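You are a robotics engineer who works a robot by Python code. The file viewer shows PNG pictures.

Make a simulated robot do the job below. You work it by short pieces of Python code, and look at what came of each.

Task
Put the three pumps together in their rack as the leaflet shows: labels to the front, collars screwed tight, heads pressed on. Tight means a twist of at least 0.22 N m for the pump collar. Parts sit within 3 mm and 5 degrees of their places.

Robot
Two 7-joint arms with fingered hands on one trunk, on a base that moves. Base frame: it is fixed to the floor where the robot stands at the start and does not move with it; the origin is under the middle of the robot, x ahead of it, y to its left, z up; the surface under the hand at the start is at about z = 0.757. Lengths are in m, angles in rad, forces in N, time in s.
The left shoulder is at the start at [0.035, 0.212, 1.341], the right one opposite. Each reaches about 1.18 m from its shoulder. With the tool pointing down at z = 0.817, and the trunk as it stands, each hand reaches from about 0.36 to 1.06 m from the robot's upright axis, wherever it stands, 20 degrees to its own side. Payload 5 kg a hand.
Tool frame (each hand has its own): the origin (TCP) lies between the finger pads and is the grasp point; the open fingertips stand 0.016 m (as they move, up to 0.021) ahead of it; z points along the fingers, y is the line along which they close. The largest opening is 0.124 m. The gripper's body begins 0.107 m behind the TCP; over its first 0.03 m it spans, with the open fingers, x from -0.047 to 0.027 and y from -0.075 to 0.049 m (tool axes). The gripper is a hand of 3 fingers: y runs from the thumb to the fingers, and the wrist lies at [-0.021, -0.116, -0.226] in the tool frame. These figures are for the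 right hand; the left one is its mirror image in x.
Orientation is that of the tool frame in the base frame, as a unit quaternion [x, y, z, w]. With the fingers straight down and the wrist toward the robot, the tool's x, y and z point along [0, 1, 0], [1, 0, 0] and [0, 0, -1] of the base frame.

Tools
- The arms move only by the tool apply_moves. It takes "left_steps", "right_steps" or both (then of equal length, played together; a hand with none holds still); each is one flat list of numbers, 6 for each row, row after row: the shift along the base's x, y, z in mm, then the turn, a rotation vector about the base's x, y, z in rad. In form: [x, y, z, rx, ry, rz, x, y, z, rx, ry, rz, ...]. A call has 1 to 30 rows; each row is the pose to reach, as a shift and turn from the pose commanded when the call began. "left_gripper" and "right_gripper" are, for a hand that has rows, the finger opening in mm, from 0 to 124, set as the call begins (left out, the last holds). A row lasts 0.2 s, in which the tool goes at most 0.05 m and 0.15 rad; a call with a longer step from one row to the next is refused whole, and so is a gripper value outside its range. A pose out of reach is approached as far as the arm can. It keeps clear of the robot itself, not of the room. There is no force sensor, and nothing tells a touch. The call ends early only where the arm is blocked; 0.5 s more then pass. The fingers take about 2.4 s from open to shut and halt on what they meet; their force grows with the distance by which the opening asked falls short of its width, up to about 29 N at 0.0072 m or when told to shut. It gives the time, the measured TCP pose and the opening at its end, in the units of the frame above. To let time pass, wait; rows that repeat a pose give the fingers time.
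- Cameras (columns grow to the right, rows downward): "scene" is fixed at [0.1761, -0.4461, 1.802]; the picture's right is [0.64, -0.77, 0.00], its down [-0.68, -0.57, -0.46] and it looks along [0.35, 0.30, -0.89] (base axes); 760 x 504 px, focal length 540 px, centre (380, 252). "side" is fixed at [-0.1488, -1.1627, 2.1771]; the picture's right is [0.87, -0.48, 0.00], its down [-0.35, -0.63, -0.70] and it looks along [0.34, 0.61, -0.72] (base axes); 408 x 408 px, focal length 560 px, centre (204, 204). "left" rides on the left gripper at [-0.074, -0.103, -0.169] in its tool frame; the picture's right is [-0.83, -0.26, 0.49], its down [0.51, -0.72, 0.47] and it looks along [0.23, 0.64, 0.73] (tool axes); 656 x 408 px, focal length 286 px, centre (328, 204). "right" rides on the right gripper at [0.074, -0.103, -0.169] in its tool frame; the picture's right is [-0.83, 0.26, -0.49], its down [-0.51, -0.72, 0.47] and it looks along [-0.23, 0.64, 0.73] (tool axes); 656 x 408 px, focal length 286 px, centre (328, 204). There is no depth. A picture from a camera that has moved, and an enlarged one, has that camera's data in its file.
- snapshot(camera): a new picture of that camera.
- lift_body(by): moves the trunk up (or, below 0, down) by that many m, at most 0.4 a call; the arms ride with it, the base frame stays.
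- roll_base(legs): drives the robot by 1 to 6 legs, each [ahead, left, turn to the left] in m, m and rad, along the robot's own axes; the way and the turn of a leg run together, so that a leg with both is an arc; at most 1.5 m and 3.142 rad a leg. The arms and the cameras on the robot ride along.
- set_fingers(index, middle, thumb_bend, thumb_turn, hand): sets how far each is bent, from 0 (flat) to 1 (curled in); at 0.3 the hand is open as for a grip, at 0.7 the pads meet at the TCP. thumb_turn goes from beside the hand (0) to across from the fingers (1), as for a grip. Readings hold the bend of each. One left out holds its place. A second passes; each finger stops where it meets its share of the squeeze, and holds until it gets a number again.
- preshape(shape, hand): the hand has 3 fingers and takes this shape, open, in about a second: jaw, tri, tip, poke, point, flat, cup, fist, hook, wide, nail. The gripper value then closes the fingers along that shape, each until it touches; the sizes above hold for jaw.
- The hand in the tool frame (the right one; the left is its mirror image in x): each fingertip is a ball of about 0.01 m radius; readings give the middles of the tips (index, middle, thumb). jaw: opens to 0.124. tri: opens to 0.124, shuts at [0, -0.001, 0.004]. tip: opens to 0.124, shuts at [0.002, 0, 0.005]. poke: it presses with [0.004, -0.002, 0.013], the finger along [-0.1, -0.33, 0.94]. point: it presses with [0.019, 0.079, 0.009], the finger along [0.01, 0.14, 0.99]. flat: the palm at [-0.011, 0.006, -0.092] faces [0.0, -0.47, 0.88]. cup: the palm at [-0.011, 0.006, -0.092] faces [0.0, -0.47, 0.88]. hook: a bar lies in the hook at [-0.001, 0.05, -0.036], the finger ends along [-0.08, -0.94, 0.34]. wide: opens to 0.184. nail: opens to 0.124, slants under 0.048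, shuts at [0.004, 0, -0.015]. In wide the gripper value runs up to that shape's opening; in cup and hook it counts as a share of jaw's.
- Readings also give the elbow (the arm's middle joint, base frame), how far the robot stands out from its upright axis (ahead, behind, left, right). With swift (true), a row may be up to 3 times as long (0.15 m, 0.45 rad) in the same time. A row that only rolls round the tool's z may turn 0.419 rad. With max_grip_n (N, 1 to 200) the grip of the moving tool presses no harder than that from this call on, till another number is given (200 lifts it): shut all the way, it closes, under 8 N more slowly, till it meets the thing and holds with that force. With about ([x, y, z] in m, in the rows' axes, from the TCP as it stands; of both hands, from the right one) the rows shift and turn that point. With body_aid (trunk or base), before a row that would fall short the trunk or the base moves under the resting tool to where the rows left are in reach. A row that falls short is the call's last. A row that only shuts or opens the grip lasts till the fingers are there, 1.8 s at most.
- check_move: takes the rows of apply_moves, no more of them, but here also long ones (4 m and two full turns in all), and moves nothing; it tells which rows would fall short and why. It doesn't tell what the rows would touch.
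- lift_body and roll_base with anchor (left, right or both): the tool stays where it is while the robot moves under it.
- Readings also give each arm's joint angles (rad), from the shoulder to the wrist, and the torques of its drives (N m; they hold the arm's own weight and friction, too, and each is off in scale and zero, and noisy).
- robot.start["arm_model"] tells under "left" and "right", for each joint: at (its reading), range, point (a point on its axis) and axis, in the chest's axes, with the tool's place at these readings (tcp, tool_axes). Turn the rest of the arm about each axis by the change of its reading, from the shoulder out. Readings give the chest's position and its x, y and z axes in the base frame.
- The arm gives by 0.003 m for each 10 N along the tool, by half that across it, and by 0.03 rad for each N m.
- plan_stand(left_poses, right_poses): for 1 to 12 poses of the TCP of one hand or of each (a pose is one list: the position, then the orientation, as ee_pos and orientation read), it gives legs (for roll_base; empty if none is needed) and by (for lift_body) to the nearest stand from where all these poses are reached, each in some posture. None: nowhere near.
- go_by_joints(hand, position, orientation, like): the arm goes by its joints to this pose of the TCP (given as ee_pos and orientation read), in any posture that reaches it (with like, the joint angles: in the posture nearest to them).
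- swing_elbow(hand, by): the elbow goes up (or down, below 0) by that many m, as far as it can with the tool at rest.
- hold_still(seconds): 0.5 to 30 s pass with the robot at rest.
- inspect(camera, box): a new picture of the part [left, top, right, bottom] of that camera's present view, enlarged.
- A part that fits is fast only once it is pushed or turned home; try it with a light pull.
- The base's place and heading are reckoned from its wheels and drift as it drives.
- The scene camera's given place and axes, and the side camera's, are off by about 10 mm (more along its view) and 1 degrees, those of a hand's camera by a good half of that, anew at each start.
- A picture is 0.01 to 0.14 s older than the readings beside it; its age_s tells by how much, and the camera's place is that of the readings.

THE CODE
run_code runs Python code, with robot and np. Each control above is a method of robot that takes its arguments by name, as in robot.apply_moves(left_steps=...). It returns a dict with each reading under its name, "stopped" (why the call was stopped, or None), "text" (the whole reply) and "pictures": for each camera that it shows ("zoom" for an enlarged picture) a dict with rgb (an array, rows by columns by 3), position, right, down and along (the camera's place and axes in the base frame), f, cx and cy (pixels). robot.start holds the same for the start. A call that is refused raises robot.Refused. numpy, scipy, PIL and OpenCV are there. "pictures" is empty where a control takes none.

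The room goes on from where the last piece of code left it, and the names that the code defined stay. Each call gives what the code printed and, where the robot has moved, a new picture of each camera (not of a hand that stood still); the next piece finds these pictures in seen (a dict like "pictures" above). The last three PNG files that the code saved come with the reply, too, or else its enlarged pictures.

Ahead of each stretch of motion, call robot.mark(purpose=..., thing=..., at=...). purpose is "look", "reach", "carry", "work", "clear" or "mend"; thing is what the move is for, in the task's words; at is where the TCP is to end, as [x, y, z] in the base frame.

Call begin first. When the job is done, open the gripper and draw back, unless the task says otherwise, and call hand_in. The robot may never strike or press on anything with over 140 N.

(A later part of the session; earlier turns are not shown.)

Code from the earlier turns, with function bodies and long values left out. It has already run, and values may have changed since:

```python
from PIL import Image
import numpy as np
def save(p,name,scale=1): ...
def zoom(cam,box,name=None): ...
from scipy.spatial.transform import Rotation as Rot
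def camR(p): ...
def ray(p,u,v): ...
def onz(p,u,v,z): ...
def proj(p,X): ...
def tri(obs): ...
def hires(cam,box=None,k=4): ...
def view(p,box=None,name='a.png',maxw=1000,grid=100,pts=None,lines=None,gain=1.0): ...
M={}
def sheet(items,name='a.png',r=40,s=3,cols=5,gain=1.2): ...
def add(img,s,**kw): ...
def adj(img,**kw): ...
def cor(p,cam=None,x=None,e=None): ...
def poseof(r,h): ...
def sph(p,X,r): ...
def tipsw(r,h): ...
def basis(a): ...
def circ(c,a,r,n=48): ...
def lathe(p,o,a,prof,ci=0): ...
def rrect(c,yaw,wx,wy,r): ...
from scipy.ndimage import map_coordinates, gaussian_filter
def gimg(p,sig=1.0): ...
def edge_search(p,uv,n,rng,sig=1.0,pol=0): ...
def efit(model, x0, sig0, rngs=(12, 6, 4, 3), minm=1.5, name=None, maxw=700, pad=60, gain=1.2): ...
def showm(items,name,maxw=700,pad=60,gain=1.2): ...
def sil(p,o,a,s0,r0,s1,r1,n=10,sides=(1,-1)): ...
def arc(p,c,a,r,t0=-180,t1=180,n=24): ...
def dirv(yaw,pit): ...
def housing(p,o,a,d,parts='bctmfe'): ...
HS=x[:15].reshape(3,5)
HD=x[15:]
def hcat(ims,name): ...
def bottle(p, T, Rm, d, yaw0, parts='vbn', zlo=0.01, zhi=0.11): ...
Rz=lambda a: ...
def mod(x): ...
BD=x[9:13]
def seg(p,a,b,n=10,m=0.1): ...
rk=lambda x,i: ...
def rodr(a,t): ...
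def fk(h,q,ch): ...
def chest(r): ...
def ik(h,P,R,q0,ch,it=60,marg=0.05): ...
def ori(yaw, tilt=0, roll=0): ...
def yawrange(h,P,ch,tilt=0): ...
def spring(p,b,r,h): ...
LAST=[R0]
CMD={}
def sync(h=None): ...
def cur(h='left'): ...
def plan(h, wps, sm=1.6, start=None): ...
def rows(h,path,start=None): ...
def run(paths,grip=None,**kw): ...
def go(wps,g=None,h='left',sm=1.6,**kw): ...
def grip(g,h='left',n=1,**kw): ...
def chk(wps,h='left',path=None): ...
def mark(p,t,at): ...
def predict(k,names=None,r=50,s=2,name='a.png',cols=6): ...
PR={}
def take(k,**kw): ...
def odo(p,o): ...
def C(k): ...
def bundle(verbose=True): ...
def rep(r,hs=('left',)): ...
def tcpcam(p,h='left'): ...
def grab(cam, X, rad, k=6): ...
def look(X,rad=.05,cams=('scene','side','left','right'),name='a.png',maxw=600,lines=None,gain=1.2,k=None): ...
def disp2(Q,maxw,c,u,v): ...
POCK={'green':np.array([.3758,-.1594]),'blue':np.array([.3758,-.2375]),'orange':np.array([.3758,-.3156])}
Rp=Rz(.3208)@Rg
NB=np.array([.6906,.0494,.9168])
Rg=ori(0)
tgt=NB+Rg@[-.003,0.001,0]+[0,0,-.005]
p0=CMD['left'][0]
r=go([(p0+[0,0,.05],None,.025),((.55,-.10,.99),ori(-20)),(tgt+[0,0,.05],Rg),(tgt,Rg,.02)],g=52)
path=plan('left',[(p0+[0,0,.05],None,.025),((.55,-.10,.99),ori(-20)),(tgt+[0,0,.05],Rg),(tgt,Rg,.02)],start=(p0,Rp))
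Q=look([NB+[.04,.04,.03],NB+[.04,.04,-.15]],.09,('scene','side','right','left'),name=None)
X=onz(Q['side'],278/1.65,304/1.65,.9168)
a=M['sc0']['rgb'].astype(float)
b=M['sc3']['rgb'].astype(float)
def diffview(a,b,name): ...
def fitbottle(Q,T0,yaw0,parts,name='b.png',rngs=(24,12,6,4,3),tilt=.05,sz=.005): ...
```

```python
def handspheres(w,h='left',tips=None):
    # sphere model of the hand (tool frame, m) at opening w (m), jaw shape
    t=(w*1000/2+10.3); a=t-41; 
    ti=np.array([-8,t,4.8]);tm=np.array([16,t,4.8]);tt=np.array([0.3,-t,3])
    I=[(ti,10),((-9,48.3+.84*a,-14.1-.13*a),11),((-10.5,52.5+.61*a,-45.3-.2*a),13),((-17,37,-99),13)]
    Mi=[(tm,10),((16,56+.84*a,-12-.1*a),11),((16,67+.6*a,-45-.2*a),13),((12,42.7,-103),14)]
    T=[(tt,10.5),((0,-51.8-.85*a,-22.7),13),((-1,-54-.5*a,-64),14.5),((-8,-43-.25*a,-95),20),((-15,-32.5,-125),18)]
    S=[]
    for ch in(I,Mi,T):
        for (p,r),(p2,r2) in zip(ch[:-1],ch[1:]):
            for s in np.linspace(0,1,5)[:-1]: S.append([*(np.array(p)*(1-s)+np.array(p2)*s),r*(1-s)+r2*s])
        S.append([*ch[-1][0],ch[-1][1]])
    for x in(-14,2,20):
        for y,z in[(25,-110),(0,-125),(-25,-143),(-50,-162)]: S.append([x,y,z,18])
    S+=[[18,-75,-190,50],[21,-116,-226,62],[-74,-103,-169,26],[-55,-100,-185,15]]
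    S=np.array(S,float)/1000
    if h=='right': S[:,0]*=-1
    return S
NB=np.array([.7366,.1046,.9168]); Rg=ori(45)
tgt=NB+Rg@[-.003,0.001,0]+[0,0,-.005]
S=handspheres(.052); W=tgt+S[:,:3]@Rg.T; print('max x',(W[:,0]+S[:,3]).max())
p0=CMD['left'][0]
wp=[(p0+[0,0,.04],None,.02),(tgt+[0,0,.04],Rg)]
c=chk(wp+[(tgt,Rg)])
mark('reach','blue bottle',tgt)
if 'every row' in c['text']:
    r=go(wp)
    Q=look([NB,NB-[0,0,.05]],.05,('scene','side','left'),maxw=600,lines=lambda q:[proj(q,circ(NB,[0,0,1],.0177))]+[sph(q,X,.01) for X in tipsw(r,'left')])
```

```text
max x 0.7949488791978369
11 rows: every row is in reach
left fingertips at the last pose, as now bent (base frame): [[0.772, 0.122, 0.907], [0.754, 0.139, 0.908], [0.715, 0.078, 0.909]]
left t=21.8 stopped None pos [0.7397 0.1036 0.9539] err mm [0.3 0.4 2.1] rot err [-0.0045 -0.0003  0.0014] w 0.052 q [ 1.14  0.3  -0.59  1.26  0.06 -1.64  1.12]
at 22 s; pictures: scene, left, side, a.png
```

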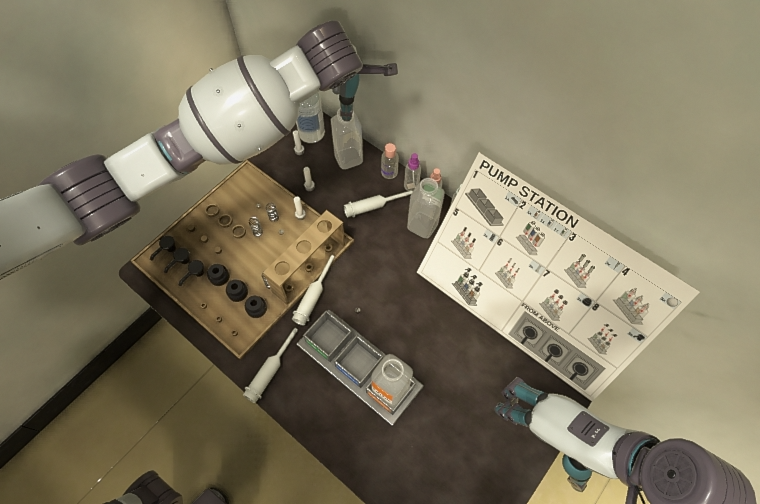

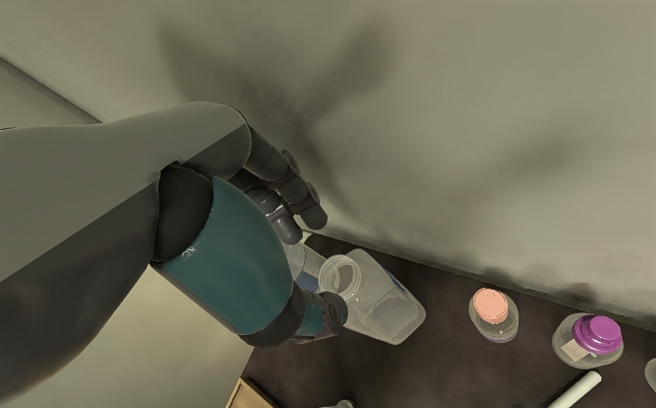

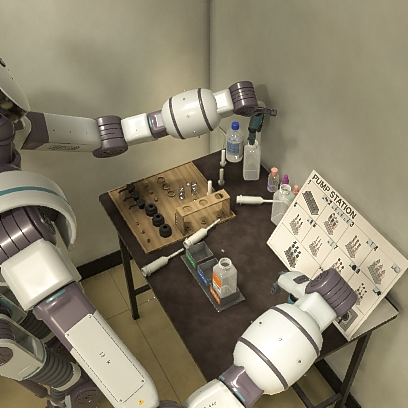

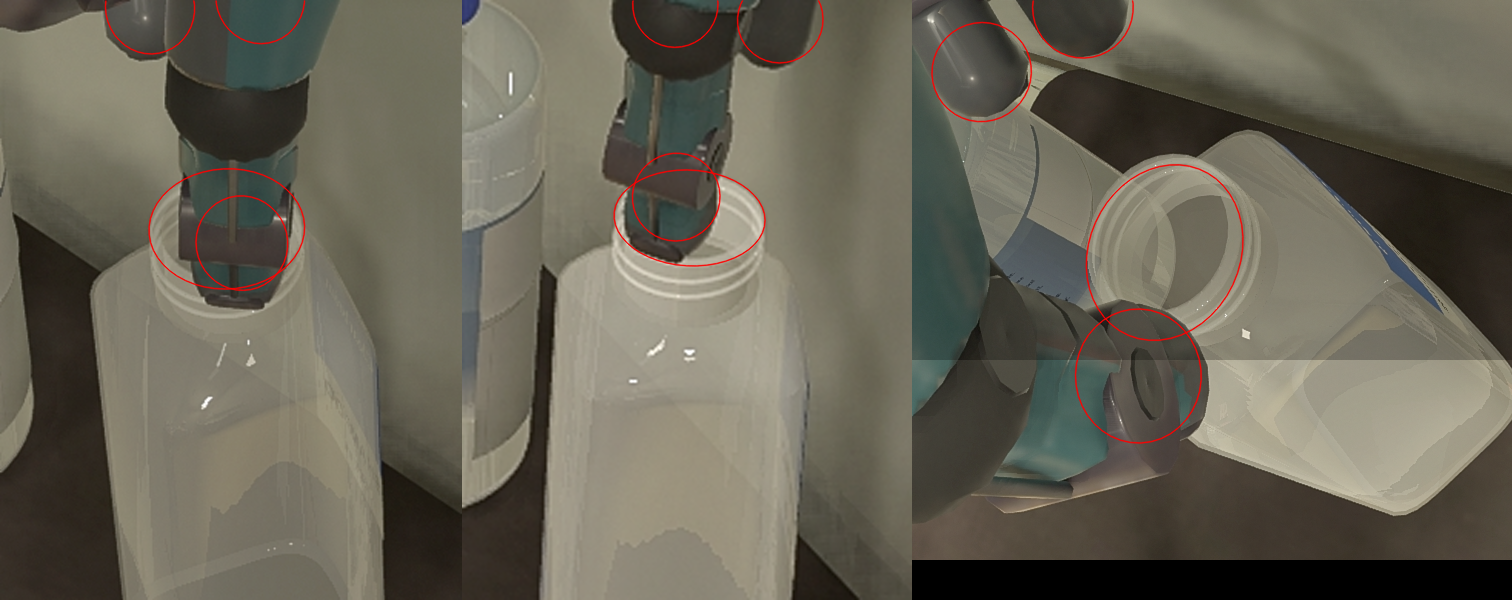

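```python
r=go([(tgt+[.0003,-.0005,-.001],Rg,.02)])
r=grip(0,max_grip_n=15); print(r['left_fingertips'])
if 0.022<r['left_gripper_width']<0.033:
    dy=-(np.pi-.488); Rp=Rz(dy)@Rg; off=Rp@np.array([.004,0,0])
    T=np.r_[POCK['blue']-off[:2],.972]; p0=CMD['left'][0]
    wp=[(p0+[0,0,.035],None,.02),((.64,-.02,.99),Rz(dy*.3)@Rg),((.57,-.13,.99),Rz(dy*.6)@Rg),(T+[.04,.01,.015],Rz(dy*.95)@Rg),(T,Rp,.02)]
    c=chk(wp)
    if 'every row' in c['text']:
        mark('carry','blue bottle',[*T[:2],.924]); r=go(wp)
        Q=look([T,T-[0,0,.15]],.045,name=None)
        xb=fitbottle(Q,[*POCK['blue'],T[2]-.9118+.7615],0,dict(scene='vb',side='vb',right='v',left='vb'),rngs=(14,8,5,3),tilt=.02)
```

```text
left t=23.0 stopped None pos [0.7399 0.1029 0.9119] err mm [0.2 0.2 1.1] rot err [-0.0008 -0.0018 -0.0005] w 0.052 q [ 1.1   0.29 -0.6   1.23  0.04 -1.57  1.14]
left t=24.7 stopped None pos [0.74   0.1029 0.9121] err mm [0.3 0.2 1.3] rot err [-0.0008 -0.0018 -0.0005] w 0.0267 q [ 1.1   0.29 -0.6   1.23  0.04 -1.57  1.14]
[[-0.0091, 0.0214, 0.0052], [0.0156, 0.0206, 0.005], [-0.0004, -0.028, 0.0044]]
25 rows: every row is in reach
left fingertips at the last pose, as now bent (base frame): [[0.358, -0.254, 0.968], [0.382, -0.26, 0.968], [0.381, -0.209, 0.969]]
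left t=30.1 stopped None pos [ 0.3729 -0.2355  0.9744] err mm [0.9 0.8 2.4] rot err [ 0.0014 -0.0043  0.0043] w 0.0258 q [ 1.05  0.35 -0.91  1.86  1.32 -1.52 -0.68]
 fit: n=145/156 med=0.34px inl=0.90
bottle [ 0.3792 -0.2351  0.8224  0.0047 -0.0239  0.0018]
at 30 s; pictures: scene, left, side, b.png
```

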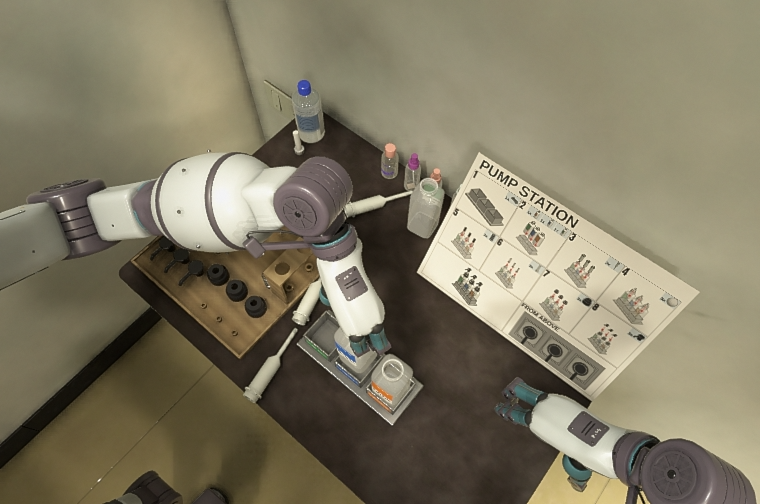

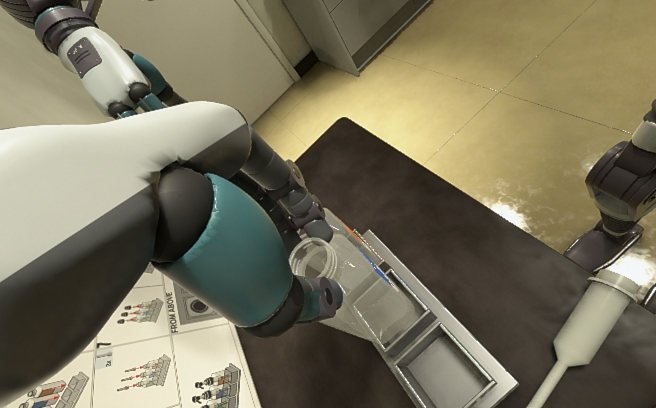

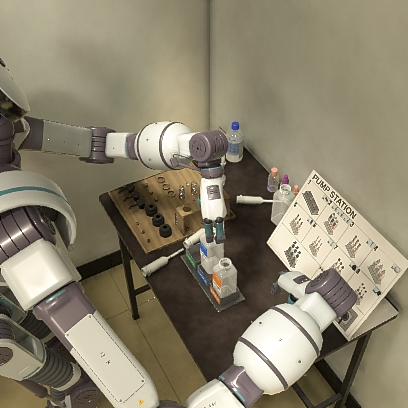

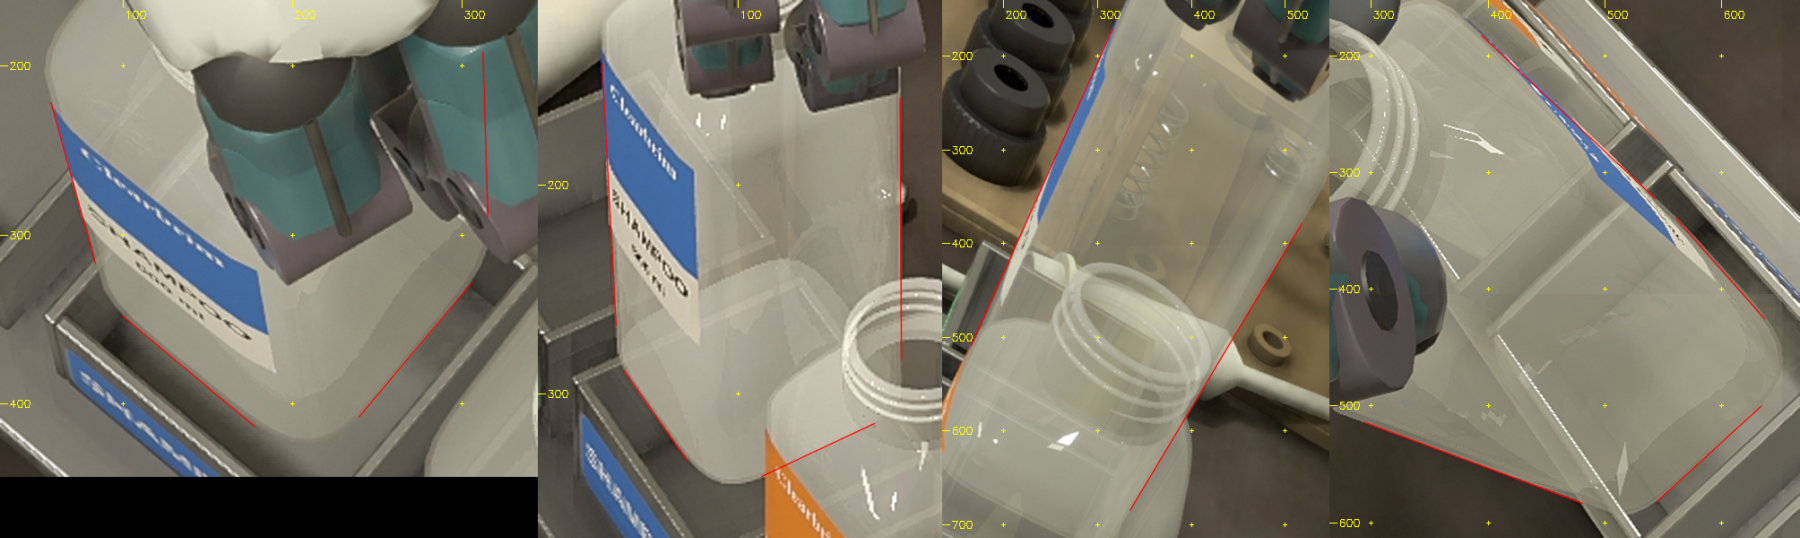

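```python
def correct(T,dR,Tdes,h='left'):
    P,R=CMD[h]; return np.array(Tdes)+dR@(P-np.array(T)),dR@R
def seat_bottle(xb,col):
    dR=(Rot.from_rotvec([xb[3],xb[4],0]).as_matrix()@Rz(xb[5])).T
    P,R=correct(xb[:3],dR,[*POCK[col],xb[2]]); dz=xb[2]-.7742
    r=go([(P-[0,0,.003],R,.005),(P-[0,0,.022],None,.008),(P-[0,0,dz-.006],None,.012),(P-[0,0,dz],None,.005)])
    T=CMD['left'][0]; Q=look([T,T-[0,0,.15]],.045,name=None)
    return fitbottle(Q,[*POCK[col],.774],0,dict(scene='v',side='v',right='v',left='v'),rngs=(6,4,3),tilt=.01,sz=.001)
xb2=seat_bottle(xb,'blue')
```

```text
left t=31.9 stopped None pos [ 0.3728 -0.2378  0.9236] err mm [ 0.6  0.2 -0.4] rot err [-0.0008 -0.0069  0.0002] w 0.0247 q [ 1.    0.35 -0.93  1.81  1.31 -1.47 -0.75]
 fit: n=85/96 med=0.65px inl=0.81
bottle [ 0.3745 -0.2382  0.774   0.0051  0.0006 -0.0244]
at 32 s; pictures: scene, left, side, b.png
```

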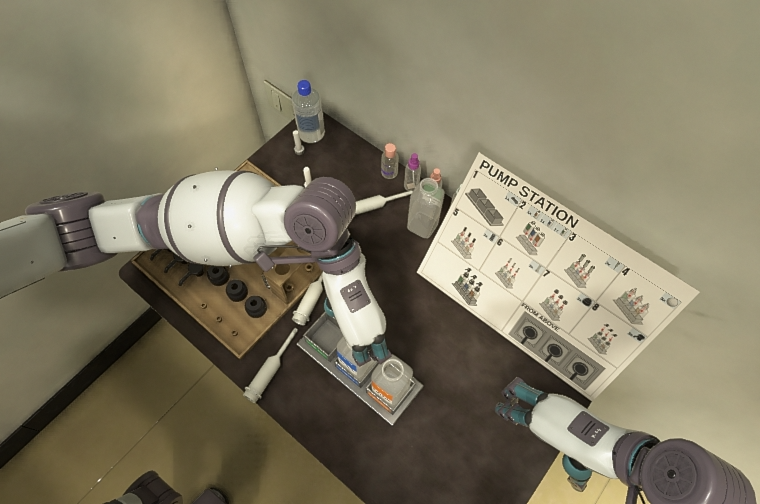

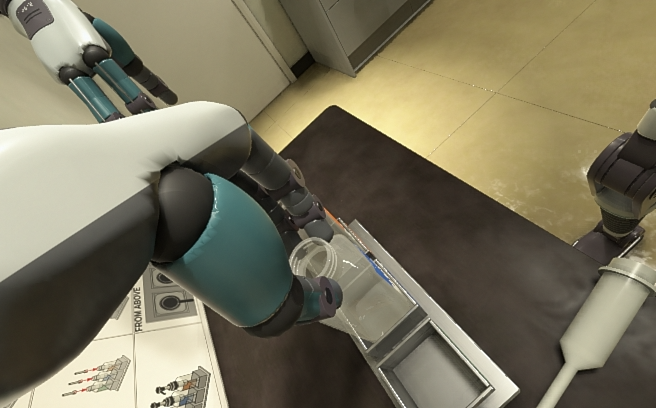

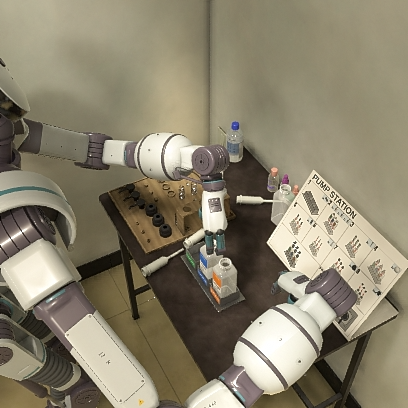

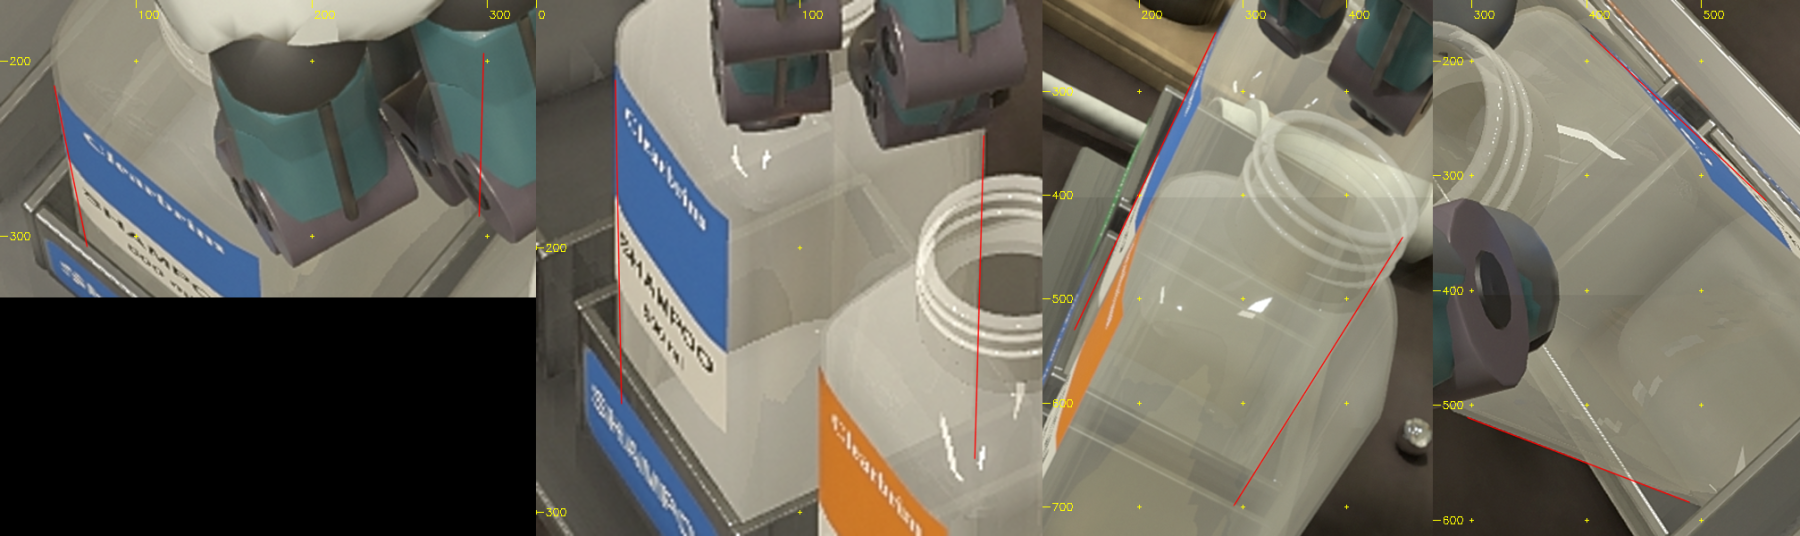

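```python
def sdbox(c,hs,R=np.eye(3)):
    c=np.array(c,float);hs=np.array(hs,float)
    def f(X):
        q=np.abs((X-c)@R)-hs; return np.linalg.norm(np.maximum(q,0),axis=-1)+np.minimum(q.max(-1),0)
    return f
def bx(x0,x1,y0,y1,z0,z1): return sdbox([(x0+x1)/2,(y0+y1)/2,(z0+z1)/2],[(x1-x0)/2,(y1-y0)/2,(z1-z0)/2])
def cyl(x,y,r,z0,z1):
    def f(X):
        q=np.stack([np.linalg.norm(X[...,:2]-[x,y],axis=-1)-r,np.abs(X[...,2]-(z0+z1)/2)-(z1-z0)/2],-1); return np.linalg.norm(np.maximum(q,0),axis=-1)+np.minimum(q.max(-1),0)
    return f
def caps(a,b,r):
    a=np.array(a,float);d=np.array(b,float)-a
    def f(X):
        t=np.clip((X-a)@d/(d@d),0,1); return np.linalg.norm(X-a-t[...,None]*d,axis=-1)-r
    return f
def un(*fs): return lambda X: np.min([f(X) for f in fs],0)
ZT=0.7575
def bot(x,y,z0,yaw=0): return un(sdbox([x,y,z0+.066],[.029,.029,.066],Rz(yaw)),cyl(x,y,.018,z0,z0+.16))
la=np.arctan2(.7544-.6037,1.0222-.7634)
OBS=dict(table=bx(.196,.807,-.66,.285,.6,ZT),wall=bx(.815,1,-2,2,0,3),tray=bx(.236,.575,-.05,.277,.75,.766),
 rim=un(bx(.236,.575,-.05,-.045,.75,.771),bx(.236,.575,.272,.277,.75,.771),bx(.236,.241,-.05,.277,.75,.771),bx(.570,.575,-.05,.277,.75,.771)),
 stand=un(bx(.3758,.555,-.0448,-.001,.859,.8637),bx(.3758,.381,-.0448,-.001,.76,.8637),bx(.550,.555,-.0448,-.001,.76,.8637)),
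 rack=un(bx(.328,.418,-.36,-.115,.75,.7685),bx(.343,.4086,-.348,-.127,.75,.8075)),
 leaflet=sdbox([.679+.005,-.42,.893-.003],[.006,.22,.151],Rot.from_euler('y',la).as_matrix()),
 water=cyl(.735,.222,.04,.75,.923),violet=cyl(.766,.005,.021,.75,.854),purple=cyl(.77,-.0574,.018,.75,.874),salmon=cyl(.771,-.1154,.018,.75,.871),mint=cyl(.772,-.175,.018,.75,.875),
 orange=bot(*POCK['orange'],.7685),blue=bot(*POCK['blue'],.7685),green=bot(.705,-.1405,ZT,.149),
 p1=cyl(.6766,.2072,.011,.75,.83),p2=cyl(.618,.1194,.011,.75,.83),p3=cyl(.5462,.0783,.011,.75,.838),
 s1=cyl(.503,.118,.011,.75,.82),s2=cyl(.455,.119,.011,.75,.82),s3=cyl(.385,.016,.011,.75,.82),
 c1=cyl(.3307,.1068,.0225,.75,.798),c2=cyl(.3307,.0518,.0225,.75,.798),c3=cyl(.3307,-.003,.0225,.75,.798),
 hd1=un(cyl(.3105,.2358,.017,.75,.795),caps([.3,.2358,.786],[.262,.2358,.783],.005)),hd2=un(cyl(.3105,.1908,.017,.75,.795),caps([.3,.1908,.786],[.262,.1908,.783],.005)),hd3=un(cyl(.3105,.1459,.017,.75,.795),caps([.3,.1459,.786],[.262,.1459,.783],.005)))
for i in range(3): OBS['h%d'%(i+1)]=un(caps(HS[i,:3]+.012*dirv(*HS[i,3:]),HS[i,:3]+.08*dirv(*HS[i,3:]),.015),caps(HS[i,:3],HS[i,:3]+.157*dirv(*HS[i,3:]),.004))
def clear(path,w,skip=(),h='left',extra=None,n=5,pr=True):
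    S=handspheres(w,h)
    if extra is not None: S=np.vstack([S,extra])
    W=np.array([p+S[:,:3]@R.T for p,R in path]); out=[]
    for k,f in OBS.items():
        if k in skip: continue
        d=f(W)-S[:,3]; i=np.unravel_index(d.argmin(),d.shape); out.append((d.min(),k,i))
    out.sort(key=lambda t:t[0])
    if pr: print('clear:',', '.join(f'{k} {d*1000:.0f}mm(row{i[0]},s{i[1]})' for d,k,i in out[:n]))
    return out
NG=np.array([.7050,-.1405,.9168]); Rg=ori(50); tgt=NG+Rg@[-.003,0.001,0]+[0,0,-.006]
p0=CMD['left'][0]; wp=[(p0+[0,0,.045],None,.025),(tgt+[-.03,0,.055],Rg),(tgt+[0,0,.04],Rg)]
clear(plan('left',wp+[(tgt,Rg,.02)]),.05); c=chk(wp+[(tgt,Rg,.02)])
dy=-(np.pi+.149); chk(wp+[((.5,-.16,.99),Rz(dy/2)@Rg),((.376,-.16,.97),Rz(dy)@Rg),((.376,-.16,.92),None)])
if 'every row' in c['text']:
    mark('clear','blue bottle',p0+[0,0,.045]); grip(43)
    mark('reach','green bottle',tgt); r=go(wp)
    Q=look([NG,NG-[0,0,.15]],.05,('scene','side','left'),name=None)
    xb=fitbottle(Q,[*NG[:2],.7615],.149,dict(scene='vb',side='vb',left='vbn'),rngs=(10,5,3),tilt=.002)
```

```text
clear: orange 4mm(row0,s16), blue 5mm(row0,s26), green 6mm(row25,s26), leaflet 17mm(row26,s29), salmon 29mm(row26,s0)
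27 rows: every row is in reach
left fingertips at the last pose, as now bent (base frame): [[0.728, -0.132, 0.906], [0.709, -0.116, 0.906], [0.692, -0.161, 0.908]]
51 rows: every row is in reach
left fingertips at the last pose, as now bent (base frame): [[0.356, -0.166, 0.916], [0.372, -0.185, 0.916], [0.396, -0.143, 0.918]]
left t=33.5 stopped None pos [ 0.3728 -0.2377  0.924 ] err mm [0.6 0.3 0. ] rot err [-0.0008 -0.0069  0.0002] w 0.0433 q [ 1.    0.35 -0.93  1.81  1.31 -1.47 -0.75]
left t=38.9 stopped None pos [ 0.7082 -0.1413  0.9499] err mm [ 0.3  0.4 -0.9] rot err [0.0044 0.0005 0.0047] w 0.0432 q [ 1.2  -0.02 -0.75  1.12 -0.07 -1.81  1.4 ]
 fit: n=100/136 med=0.38px inl=0.96
bottle [ 0.7044 -0.1403  0.7629 -0.0009  0.0013  0.1595]
at 39 s; pictures: scene, left, side, b.png
```

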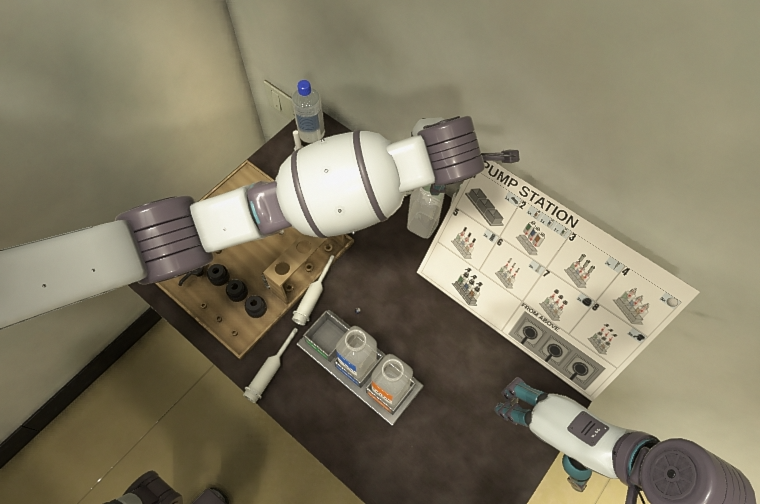

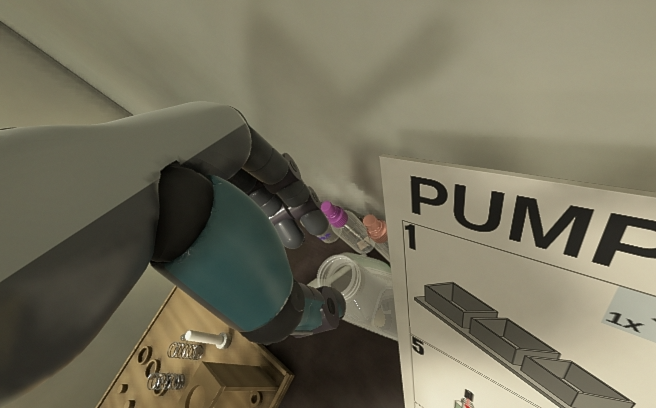

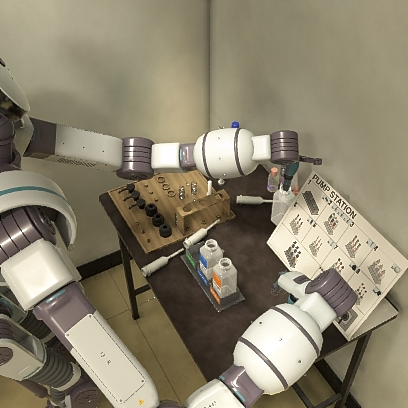

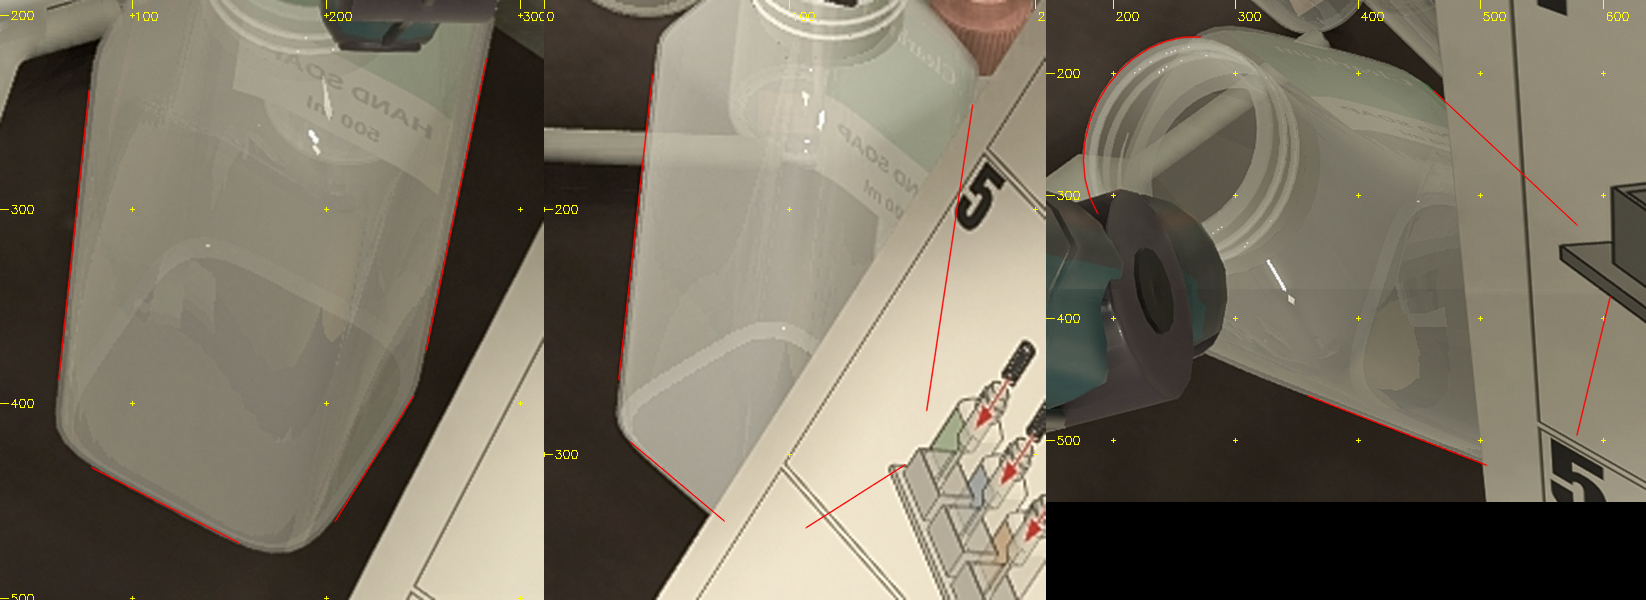

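```python
NG=np.array([.7045,-.1403,.9168]); tgt=NG+Rg@[-.003,0.001,0]+[0,0,-.0055]
r=go([(tgt,Rg,.015)],g=50)
r=grip(0,max_grip_n=15); print(r['left_fingertips'])
if 0.022<r['left_gripper_width']<0.033:
    dy=-(np.pi+.157); Rp=Rz(dy)@Rg; off=Rp@np.array([.004,-.001,0])
    T=np.r_[POCK['green']-off[:2],.971]; p0=CMD['left'][0]
    wp=[(p0+[-.003,0.003,.03],None,.02),((.62,-.13,.98),Rz(dy*.2)@Rg),((.52,-.14,.99),Rz(dy*.6)@Rg),(T+[.04,.01,.016],Rz(dy*.95)@Rg),(T,Rp,.02)]
    bs=np.array([[.004,0,z,.037] for z in(.05,.08,.11,.12)])
    clear(plan('left',wp),.03,skip=('green',),extra=bs)
    c=chk(wp)
    if 'every row' in c['text']:
        mark('carry','green bottle',[*T[:2],.924]); r=go(wp)
        Q=look([T,T-[0,0,.15]],.045,name=None)
        xb=fitbottle(Q,[*POCK['green'],T[2]-.9113+.7625],0,dict(scene='vb',side='vb',right='v',left='vb'),rngs=(14,8,5,3),tilt=.02)
```

```text
left t=40.4 stopped None pos [ 0.7075 -0.142   0.9115] err mm [ 0.1 -0.5  0.2] rot err [ 0.0024 -0.0051  0.0021] w 0.0482 q [ 1.17 -0.02 -0.76  1.09 -0.09 -1.75  1.43]
left t=41.9 stopped None pos [ 0.7075 -0.1418  0.9116] err mm [ 0.1 -0.3  0.3] rot err [ 0.0024 -0.0051  0.0021] w 0.0258 q [ 1.17 -0.02 -0.76  1.09 -0.09 -1.75  1.43]
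[[-0.008, 0.0211, 0.0053], [0.0146, 0.0187, 0.0055], [0.0003, -0.0288, 0.0052]]
clear: table 3mm(row0,s62), rack 6mm(row28,s62), blue 11mm(row28,s60), salmon 16mm(row0,s59), mint 23mm(row0,s59)
29 rows: left hand would fall short: row 27, 28, 29 (row 27: joint 6, 7 at its end (1 is at the shoulder); short by 0.009 m and 2.531 rad; another posture of the arm reaches the last pose; with body_aid the robot looks for a place from which the rows are in reach)
left fingertips at the last pose, as now bent (base frame): [[0.352, -0.165, 0.967], [0.369, -0.181, 0.967], [0.395, -0.138, 0.968]]
at 42 s; pictures: scene, left, side
```

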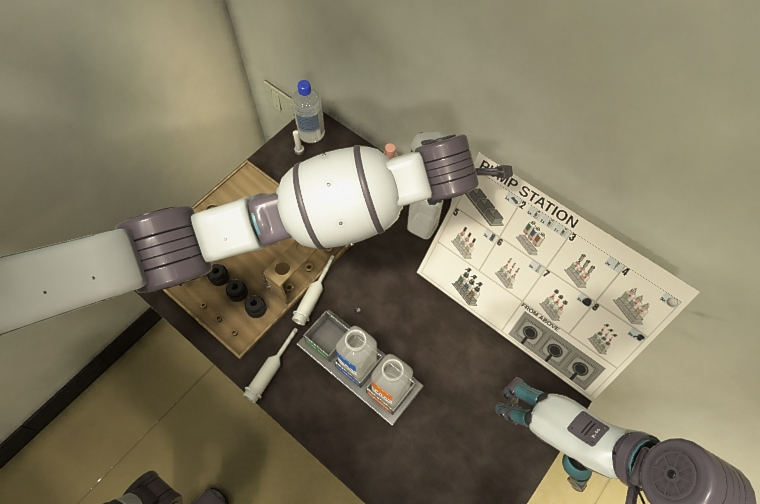

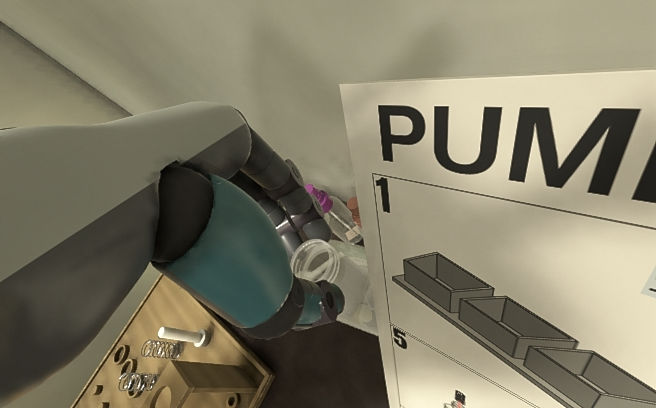

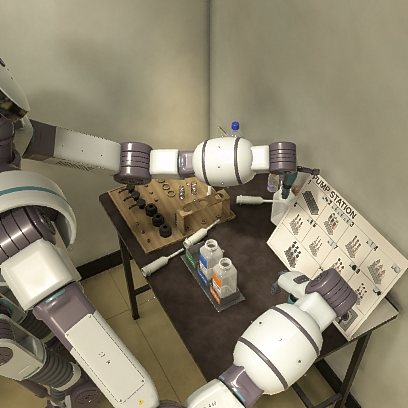

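```python
def rows(h,path,start=None):
    P,R=start or CMD[h]; out=[]; prev=np.zeros(3)
    for p,r in path:
        v=Rot.from_matrix(r@R.T).as_rotvec(); n=np.linalg.norm(v)
        if n>1e-6:
            v2=v*(1-2*np.pi/n)
            if np.linalg.norm(v2-prev)<np.linalg.norm(v-prev): v=v2
        prev=v; out+=[float(x) for x in np.r_[(p-P)*1000,v]]
    return out
c=chk(wp)
if 'every row' in c['text']:
    mark('carry','green bottle',[*T[:2],.924]); r=go(wp)
    Q=look([T,T-[0,0,.15]],.045,name=None)
    xb=fitbottle(Q,[*POCK['green'],T[2]-.9113+.7625],0,dict(scene='vb',side='vb',right='v',left='vb'),rngs=(14,8,5,3),tilt=.02)
```

```text
29 rows: every row is in reach
left fingertips at the last pose, as now bent (base frame): [[0.352, -0.165, 0.967], [0.369, -0.181, 0.967], [0.395, -0.138, 0.968]]
left t=48.1 stopped None pos [ 0.3745 -0.1566  0.9714] err mm [2.1 0.4 0.4] rot err [ 0.0002 -0.0045  0.0039] w 0.024 q [ 1.13  0.42 -0.94  1.76  1.6  -1.75 -1.22]
 fit: n=102/146 med=0.34px inl=0.88
bottle [ 0.381  -0.1604  0.821  -0.0181 -0.0383 -0.0179]
at 48 s; pictures: scene, left, side, b.png
```

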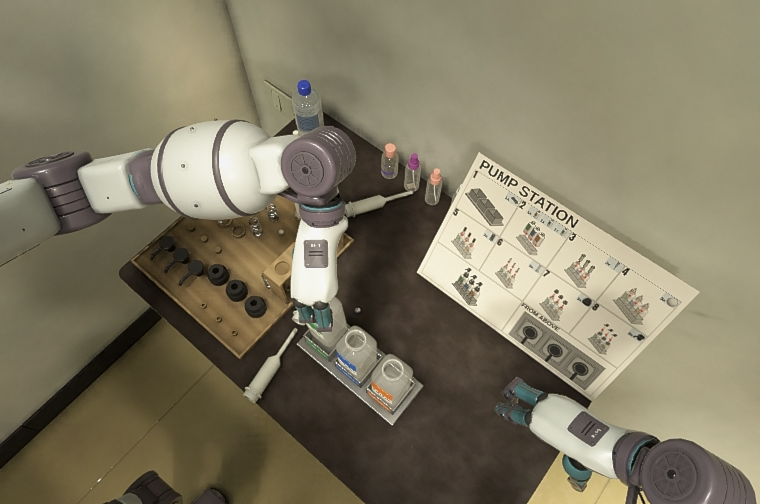

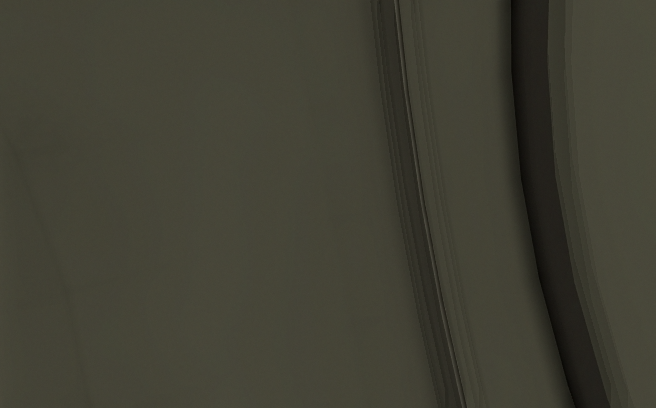

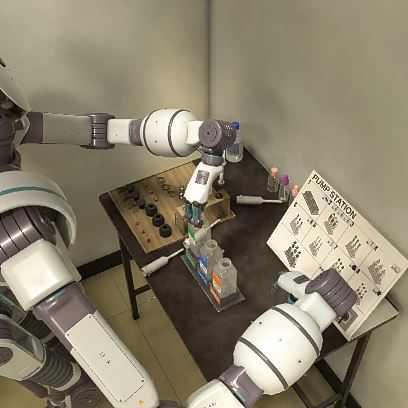

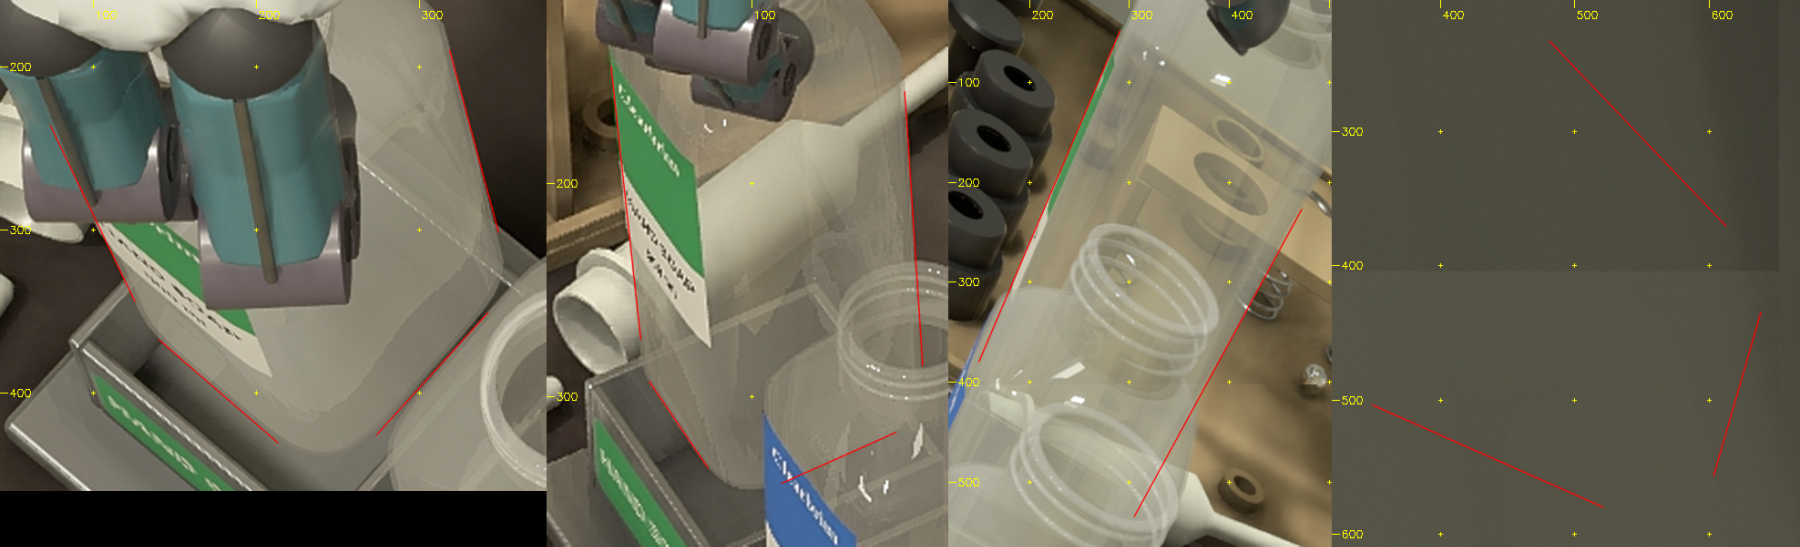

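```python
xb2=seat_bottle(xb,'green'); print(LAST[0]['left_fingertips'])
```

```text
left t=50.2 stopped None pos [ 0.3742 -0.1581  0.9252] err mm [1.3 0.7 0.8] rot err [ 0.0007 -0.0029  0.0012] w 0.024 q [ 1.1   0.41 -0.98  1.7   1.58 -1.72 -1.26]
 fit: n=62/96 med=0.36px inl=0.89
bottle [ 0.3756 -0.1585  0.774   0.0101 -0.0013 -0.0029]
[[-0.0083, 0.0198, 0.0051], [0.0152, 0.0185, 0.0034], [-0.0008, -0.027, 0.004]]
at 50 s; pictures: scene, left, side, b.png
```

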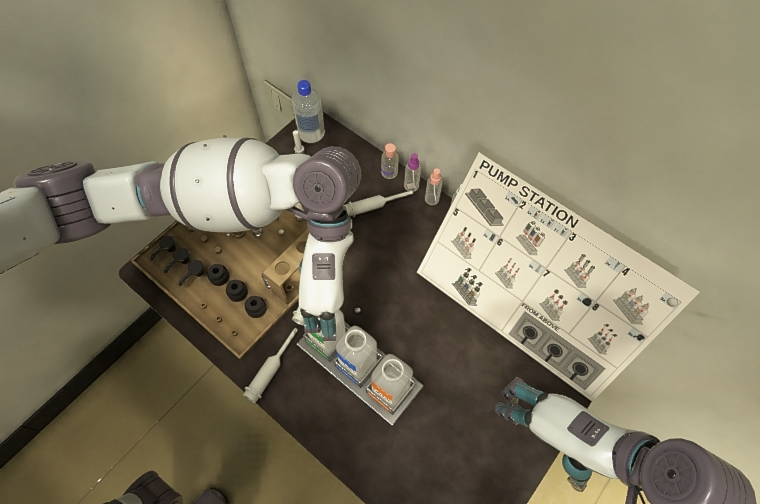

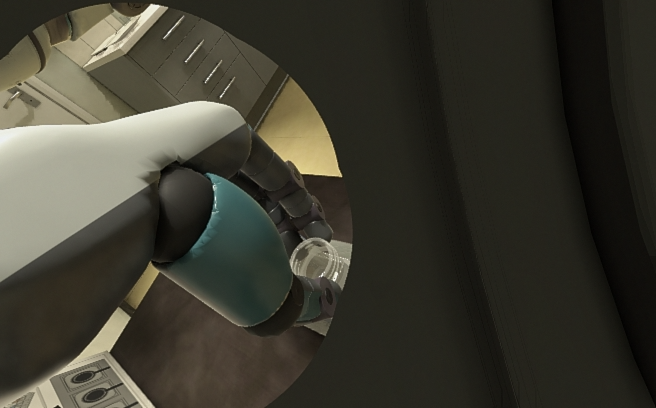

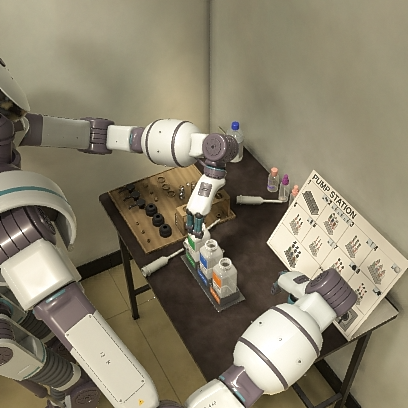

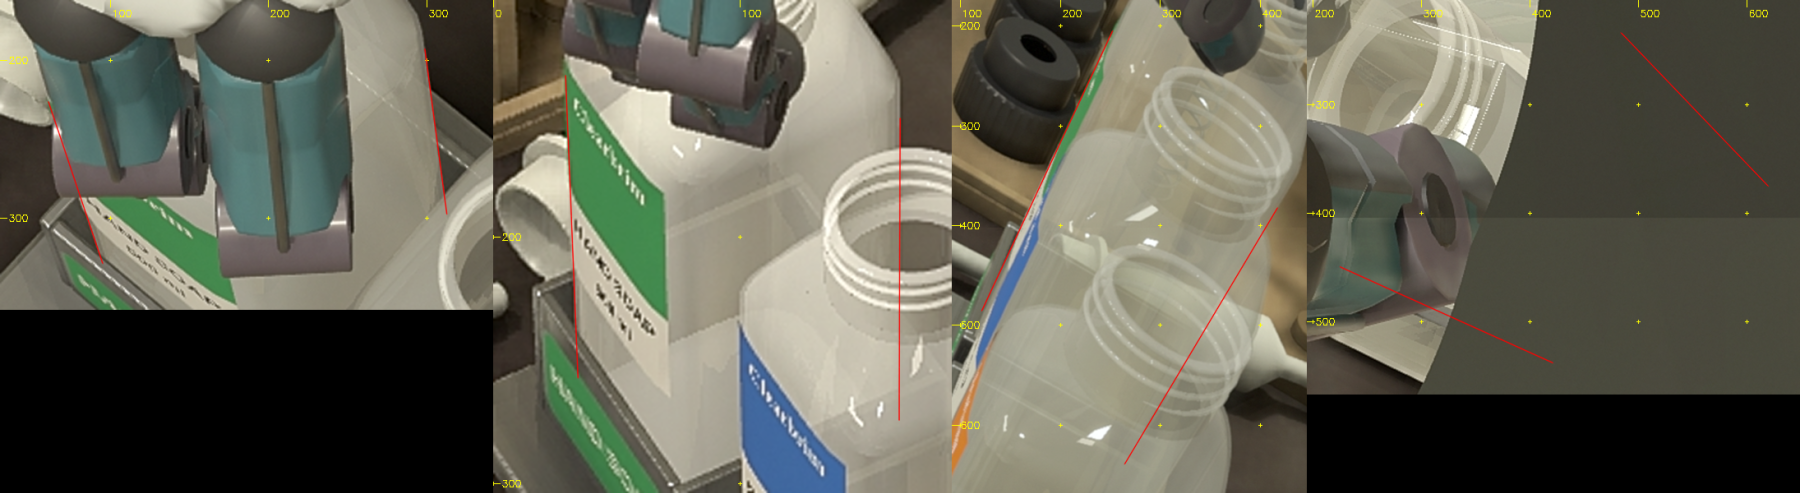

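```python
OBS['green']=bot(*POCK['green'],.7685)
qs,qd,ql,qr=C('sc0'),C('sd0'),C('l0'),C('r0')
def mod(x):
    d=x[15:]
    H=[(x[5*i:5*i+3],dirv(*x[5*i+3:5*i+5])) for i in range(3)]
    return housing(qs,*H[0],d)+housing(qd,*H[0],d,'bct')+housing(qs,*H[1],d)+housing(qd,*H[1],d,'t')+housing(C('r2'),*H[1],d,'bct')+housing(ql,*H[2],d)+housing(qs,*H[2],d,'t')+housing(qr,*H[2],d,'ct')
x=efit(mod,[*HS.ravel(),*HD],([.005]*3+[.05]*2)*3+[.002]*7)
HS=x[:15].reshape(3,5); HD=x[15:]; print(HS,HD)
def hgrasp(o,a,s,rho,dz=0):
    y=np.cross(a,[0,0,1]); y/=np.linalg.norm(y); R=np.array([a,y,np.cross(a,y)]).T@Rot.from_euler('y',np.radians(rho)).as_matrix()
    return o+a*s-R@[.004,0,.0048]+[0,0,dz],R
tgt,Rg=hgrasp(HS[1,:3],dirv(*HS[1,3:]),.037,20,.0005); print(tgt)
p0,Rn=CMD['left']; hov=tgt-Rg[:,2]*.045
wp=[(p0+[0,0,.045],None,.025),((.27,-.12,.965),ori(-90,0,12)),(hov,Rg)]
clear(plan('left',wp+[(tgt,Rg,.02)]),.046); c=chk(wp+[(tgt,Rg,.02)])
if 'every row' in c['text']:
    mark('clear','green bottle',p0+[0,0,.045]); grip(46)
    mark('reach','housing',tgt); r=go(wp)
    M['l4']=hires('left',[260,0,656,408],4); PR['l4']=predict('l4',name='a.png',r=60,s=2,cols=6)
```

```text
fit: n=475/476 med=0.10px inl=0.98
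[[ 0.3628 -0.0902  0.7749  0.2864 -0.0019]
 [ 0.1943 -0.1249  0.7768  0.1894 -0.0577]
 [ 0.6157  0.0065  0.776  -0.5139 -0.0537]] [0.0138 0.0177 0.012  0.0823 0.0944 0.004  0.1591]
[ 0.2255 -0.119   0.7786]
clear: green 3mm(row0,s26), table 4mm(row15,s0), h2 7mm(row15,s26), blue 18mm(row0,s15), rim 28mm(row15,s27)
16 rows: every row is in reach
left fingertips at the last pose, as now bent (base frame): [[0.224, -0.14, 0.772], [0.245, -0.135, 0.78], [0.222, -0.092, 0.775]]
left t=51.5 stopped None pos [ 0.3742 -0.1582  0.9256] err mm [1.3 0.6 1.2] rot err [ 0.0007 -0.0029  0.0012] w 0.0443 q [ 1.1   0.41 -0.98  1.7   1.58 -1.72 -1.26]
left t=54.7 stopped None pos [ 0.2119 -0.1221  0.822 ] err mm [-0.9 -0.7  0.3] rot err [ 0.0025 -0.0007  0.0012] w 0.0447 q [ 0.43  0.72 -0.94  2.37  0.45 -1.11 -0.3 ]
at 55 s; pictures: scene, left, side, a.png
```

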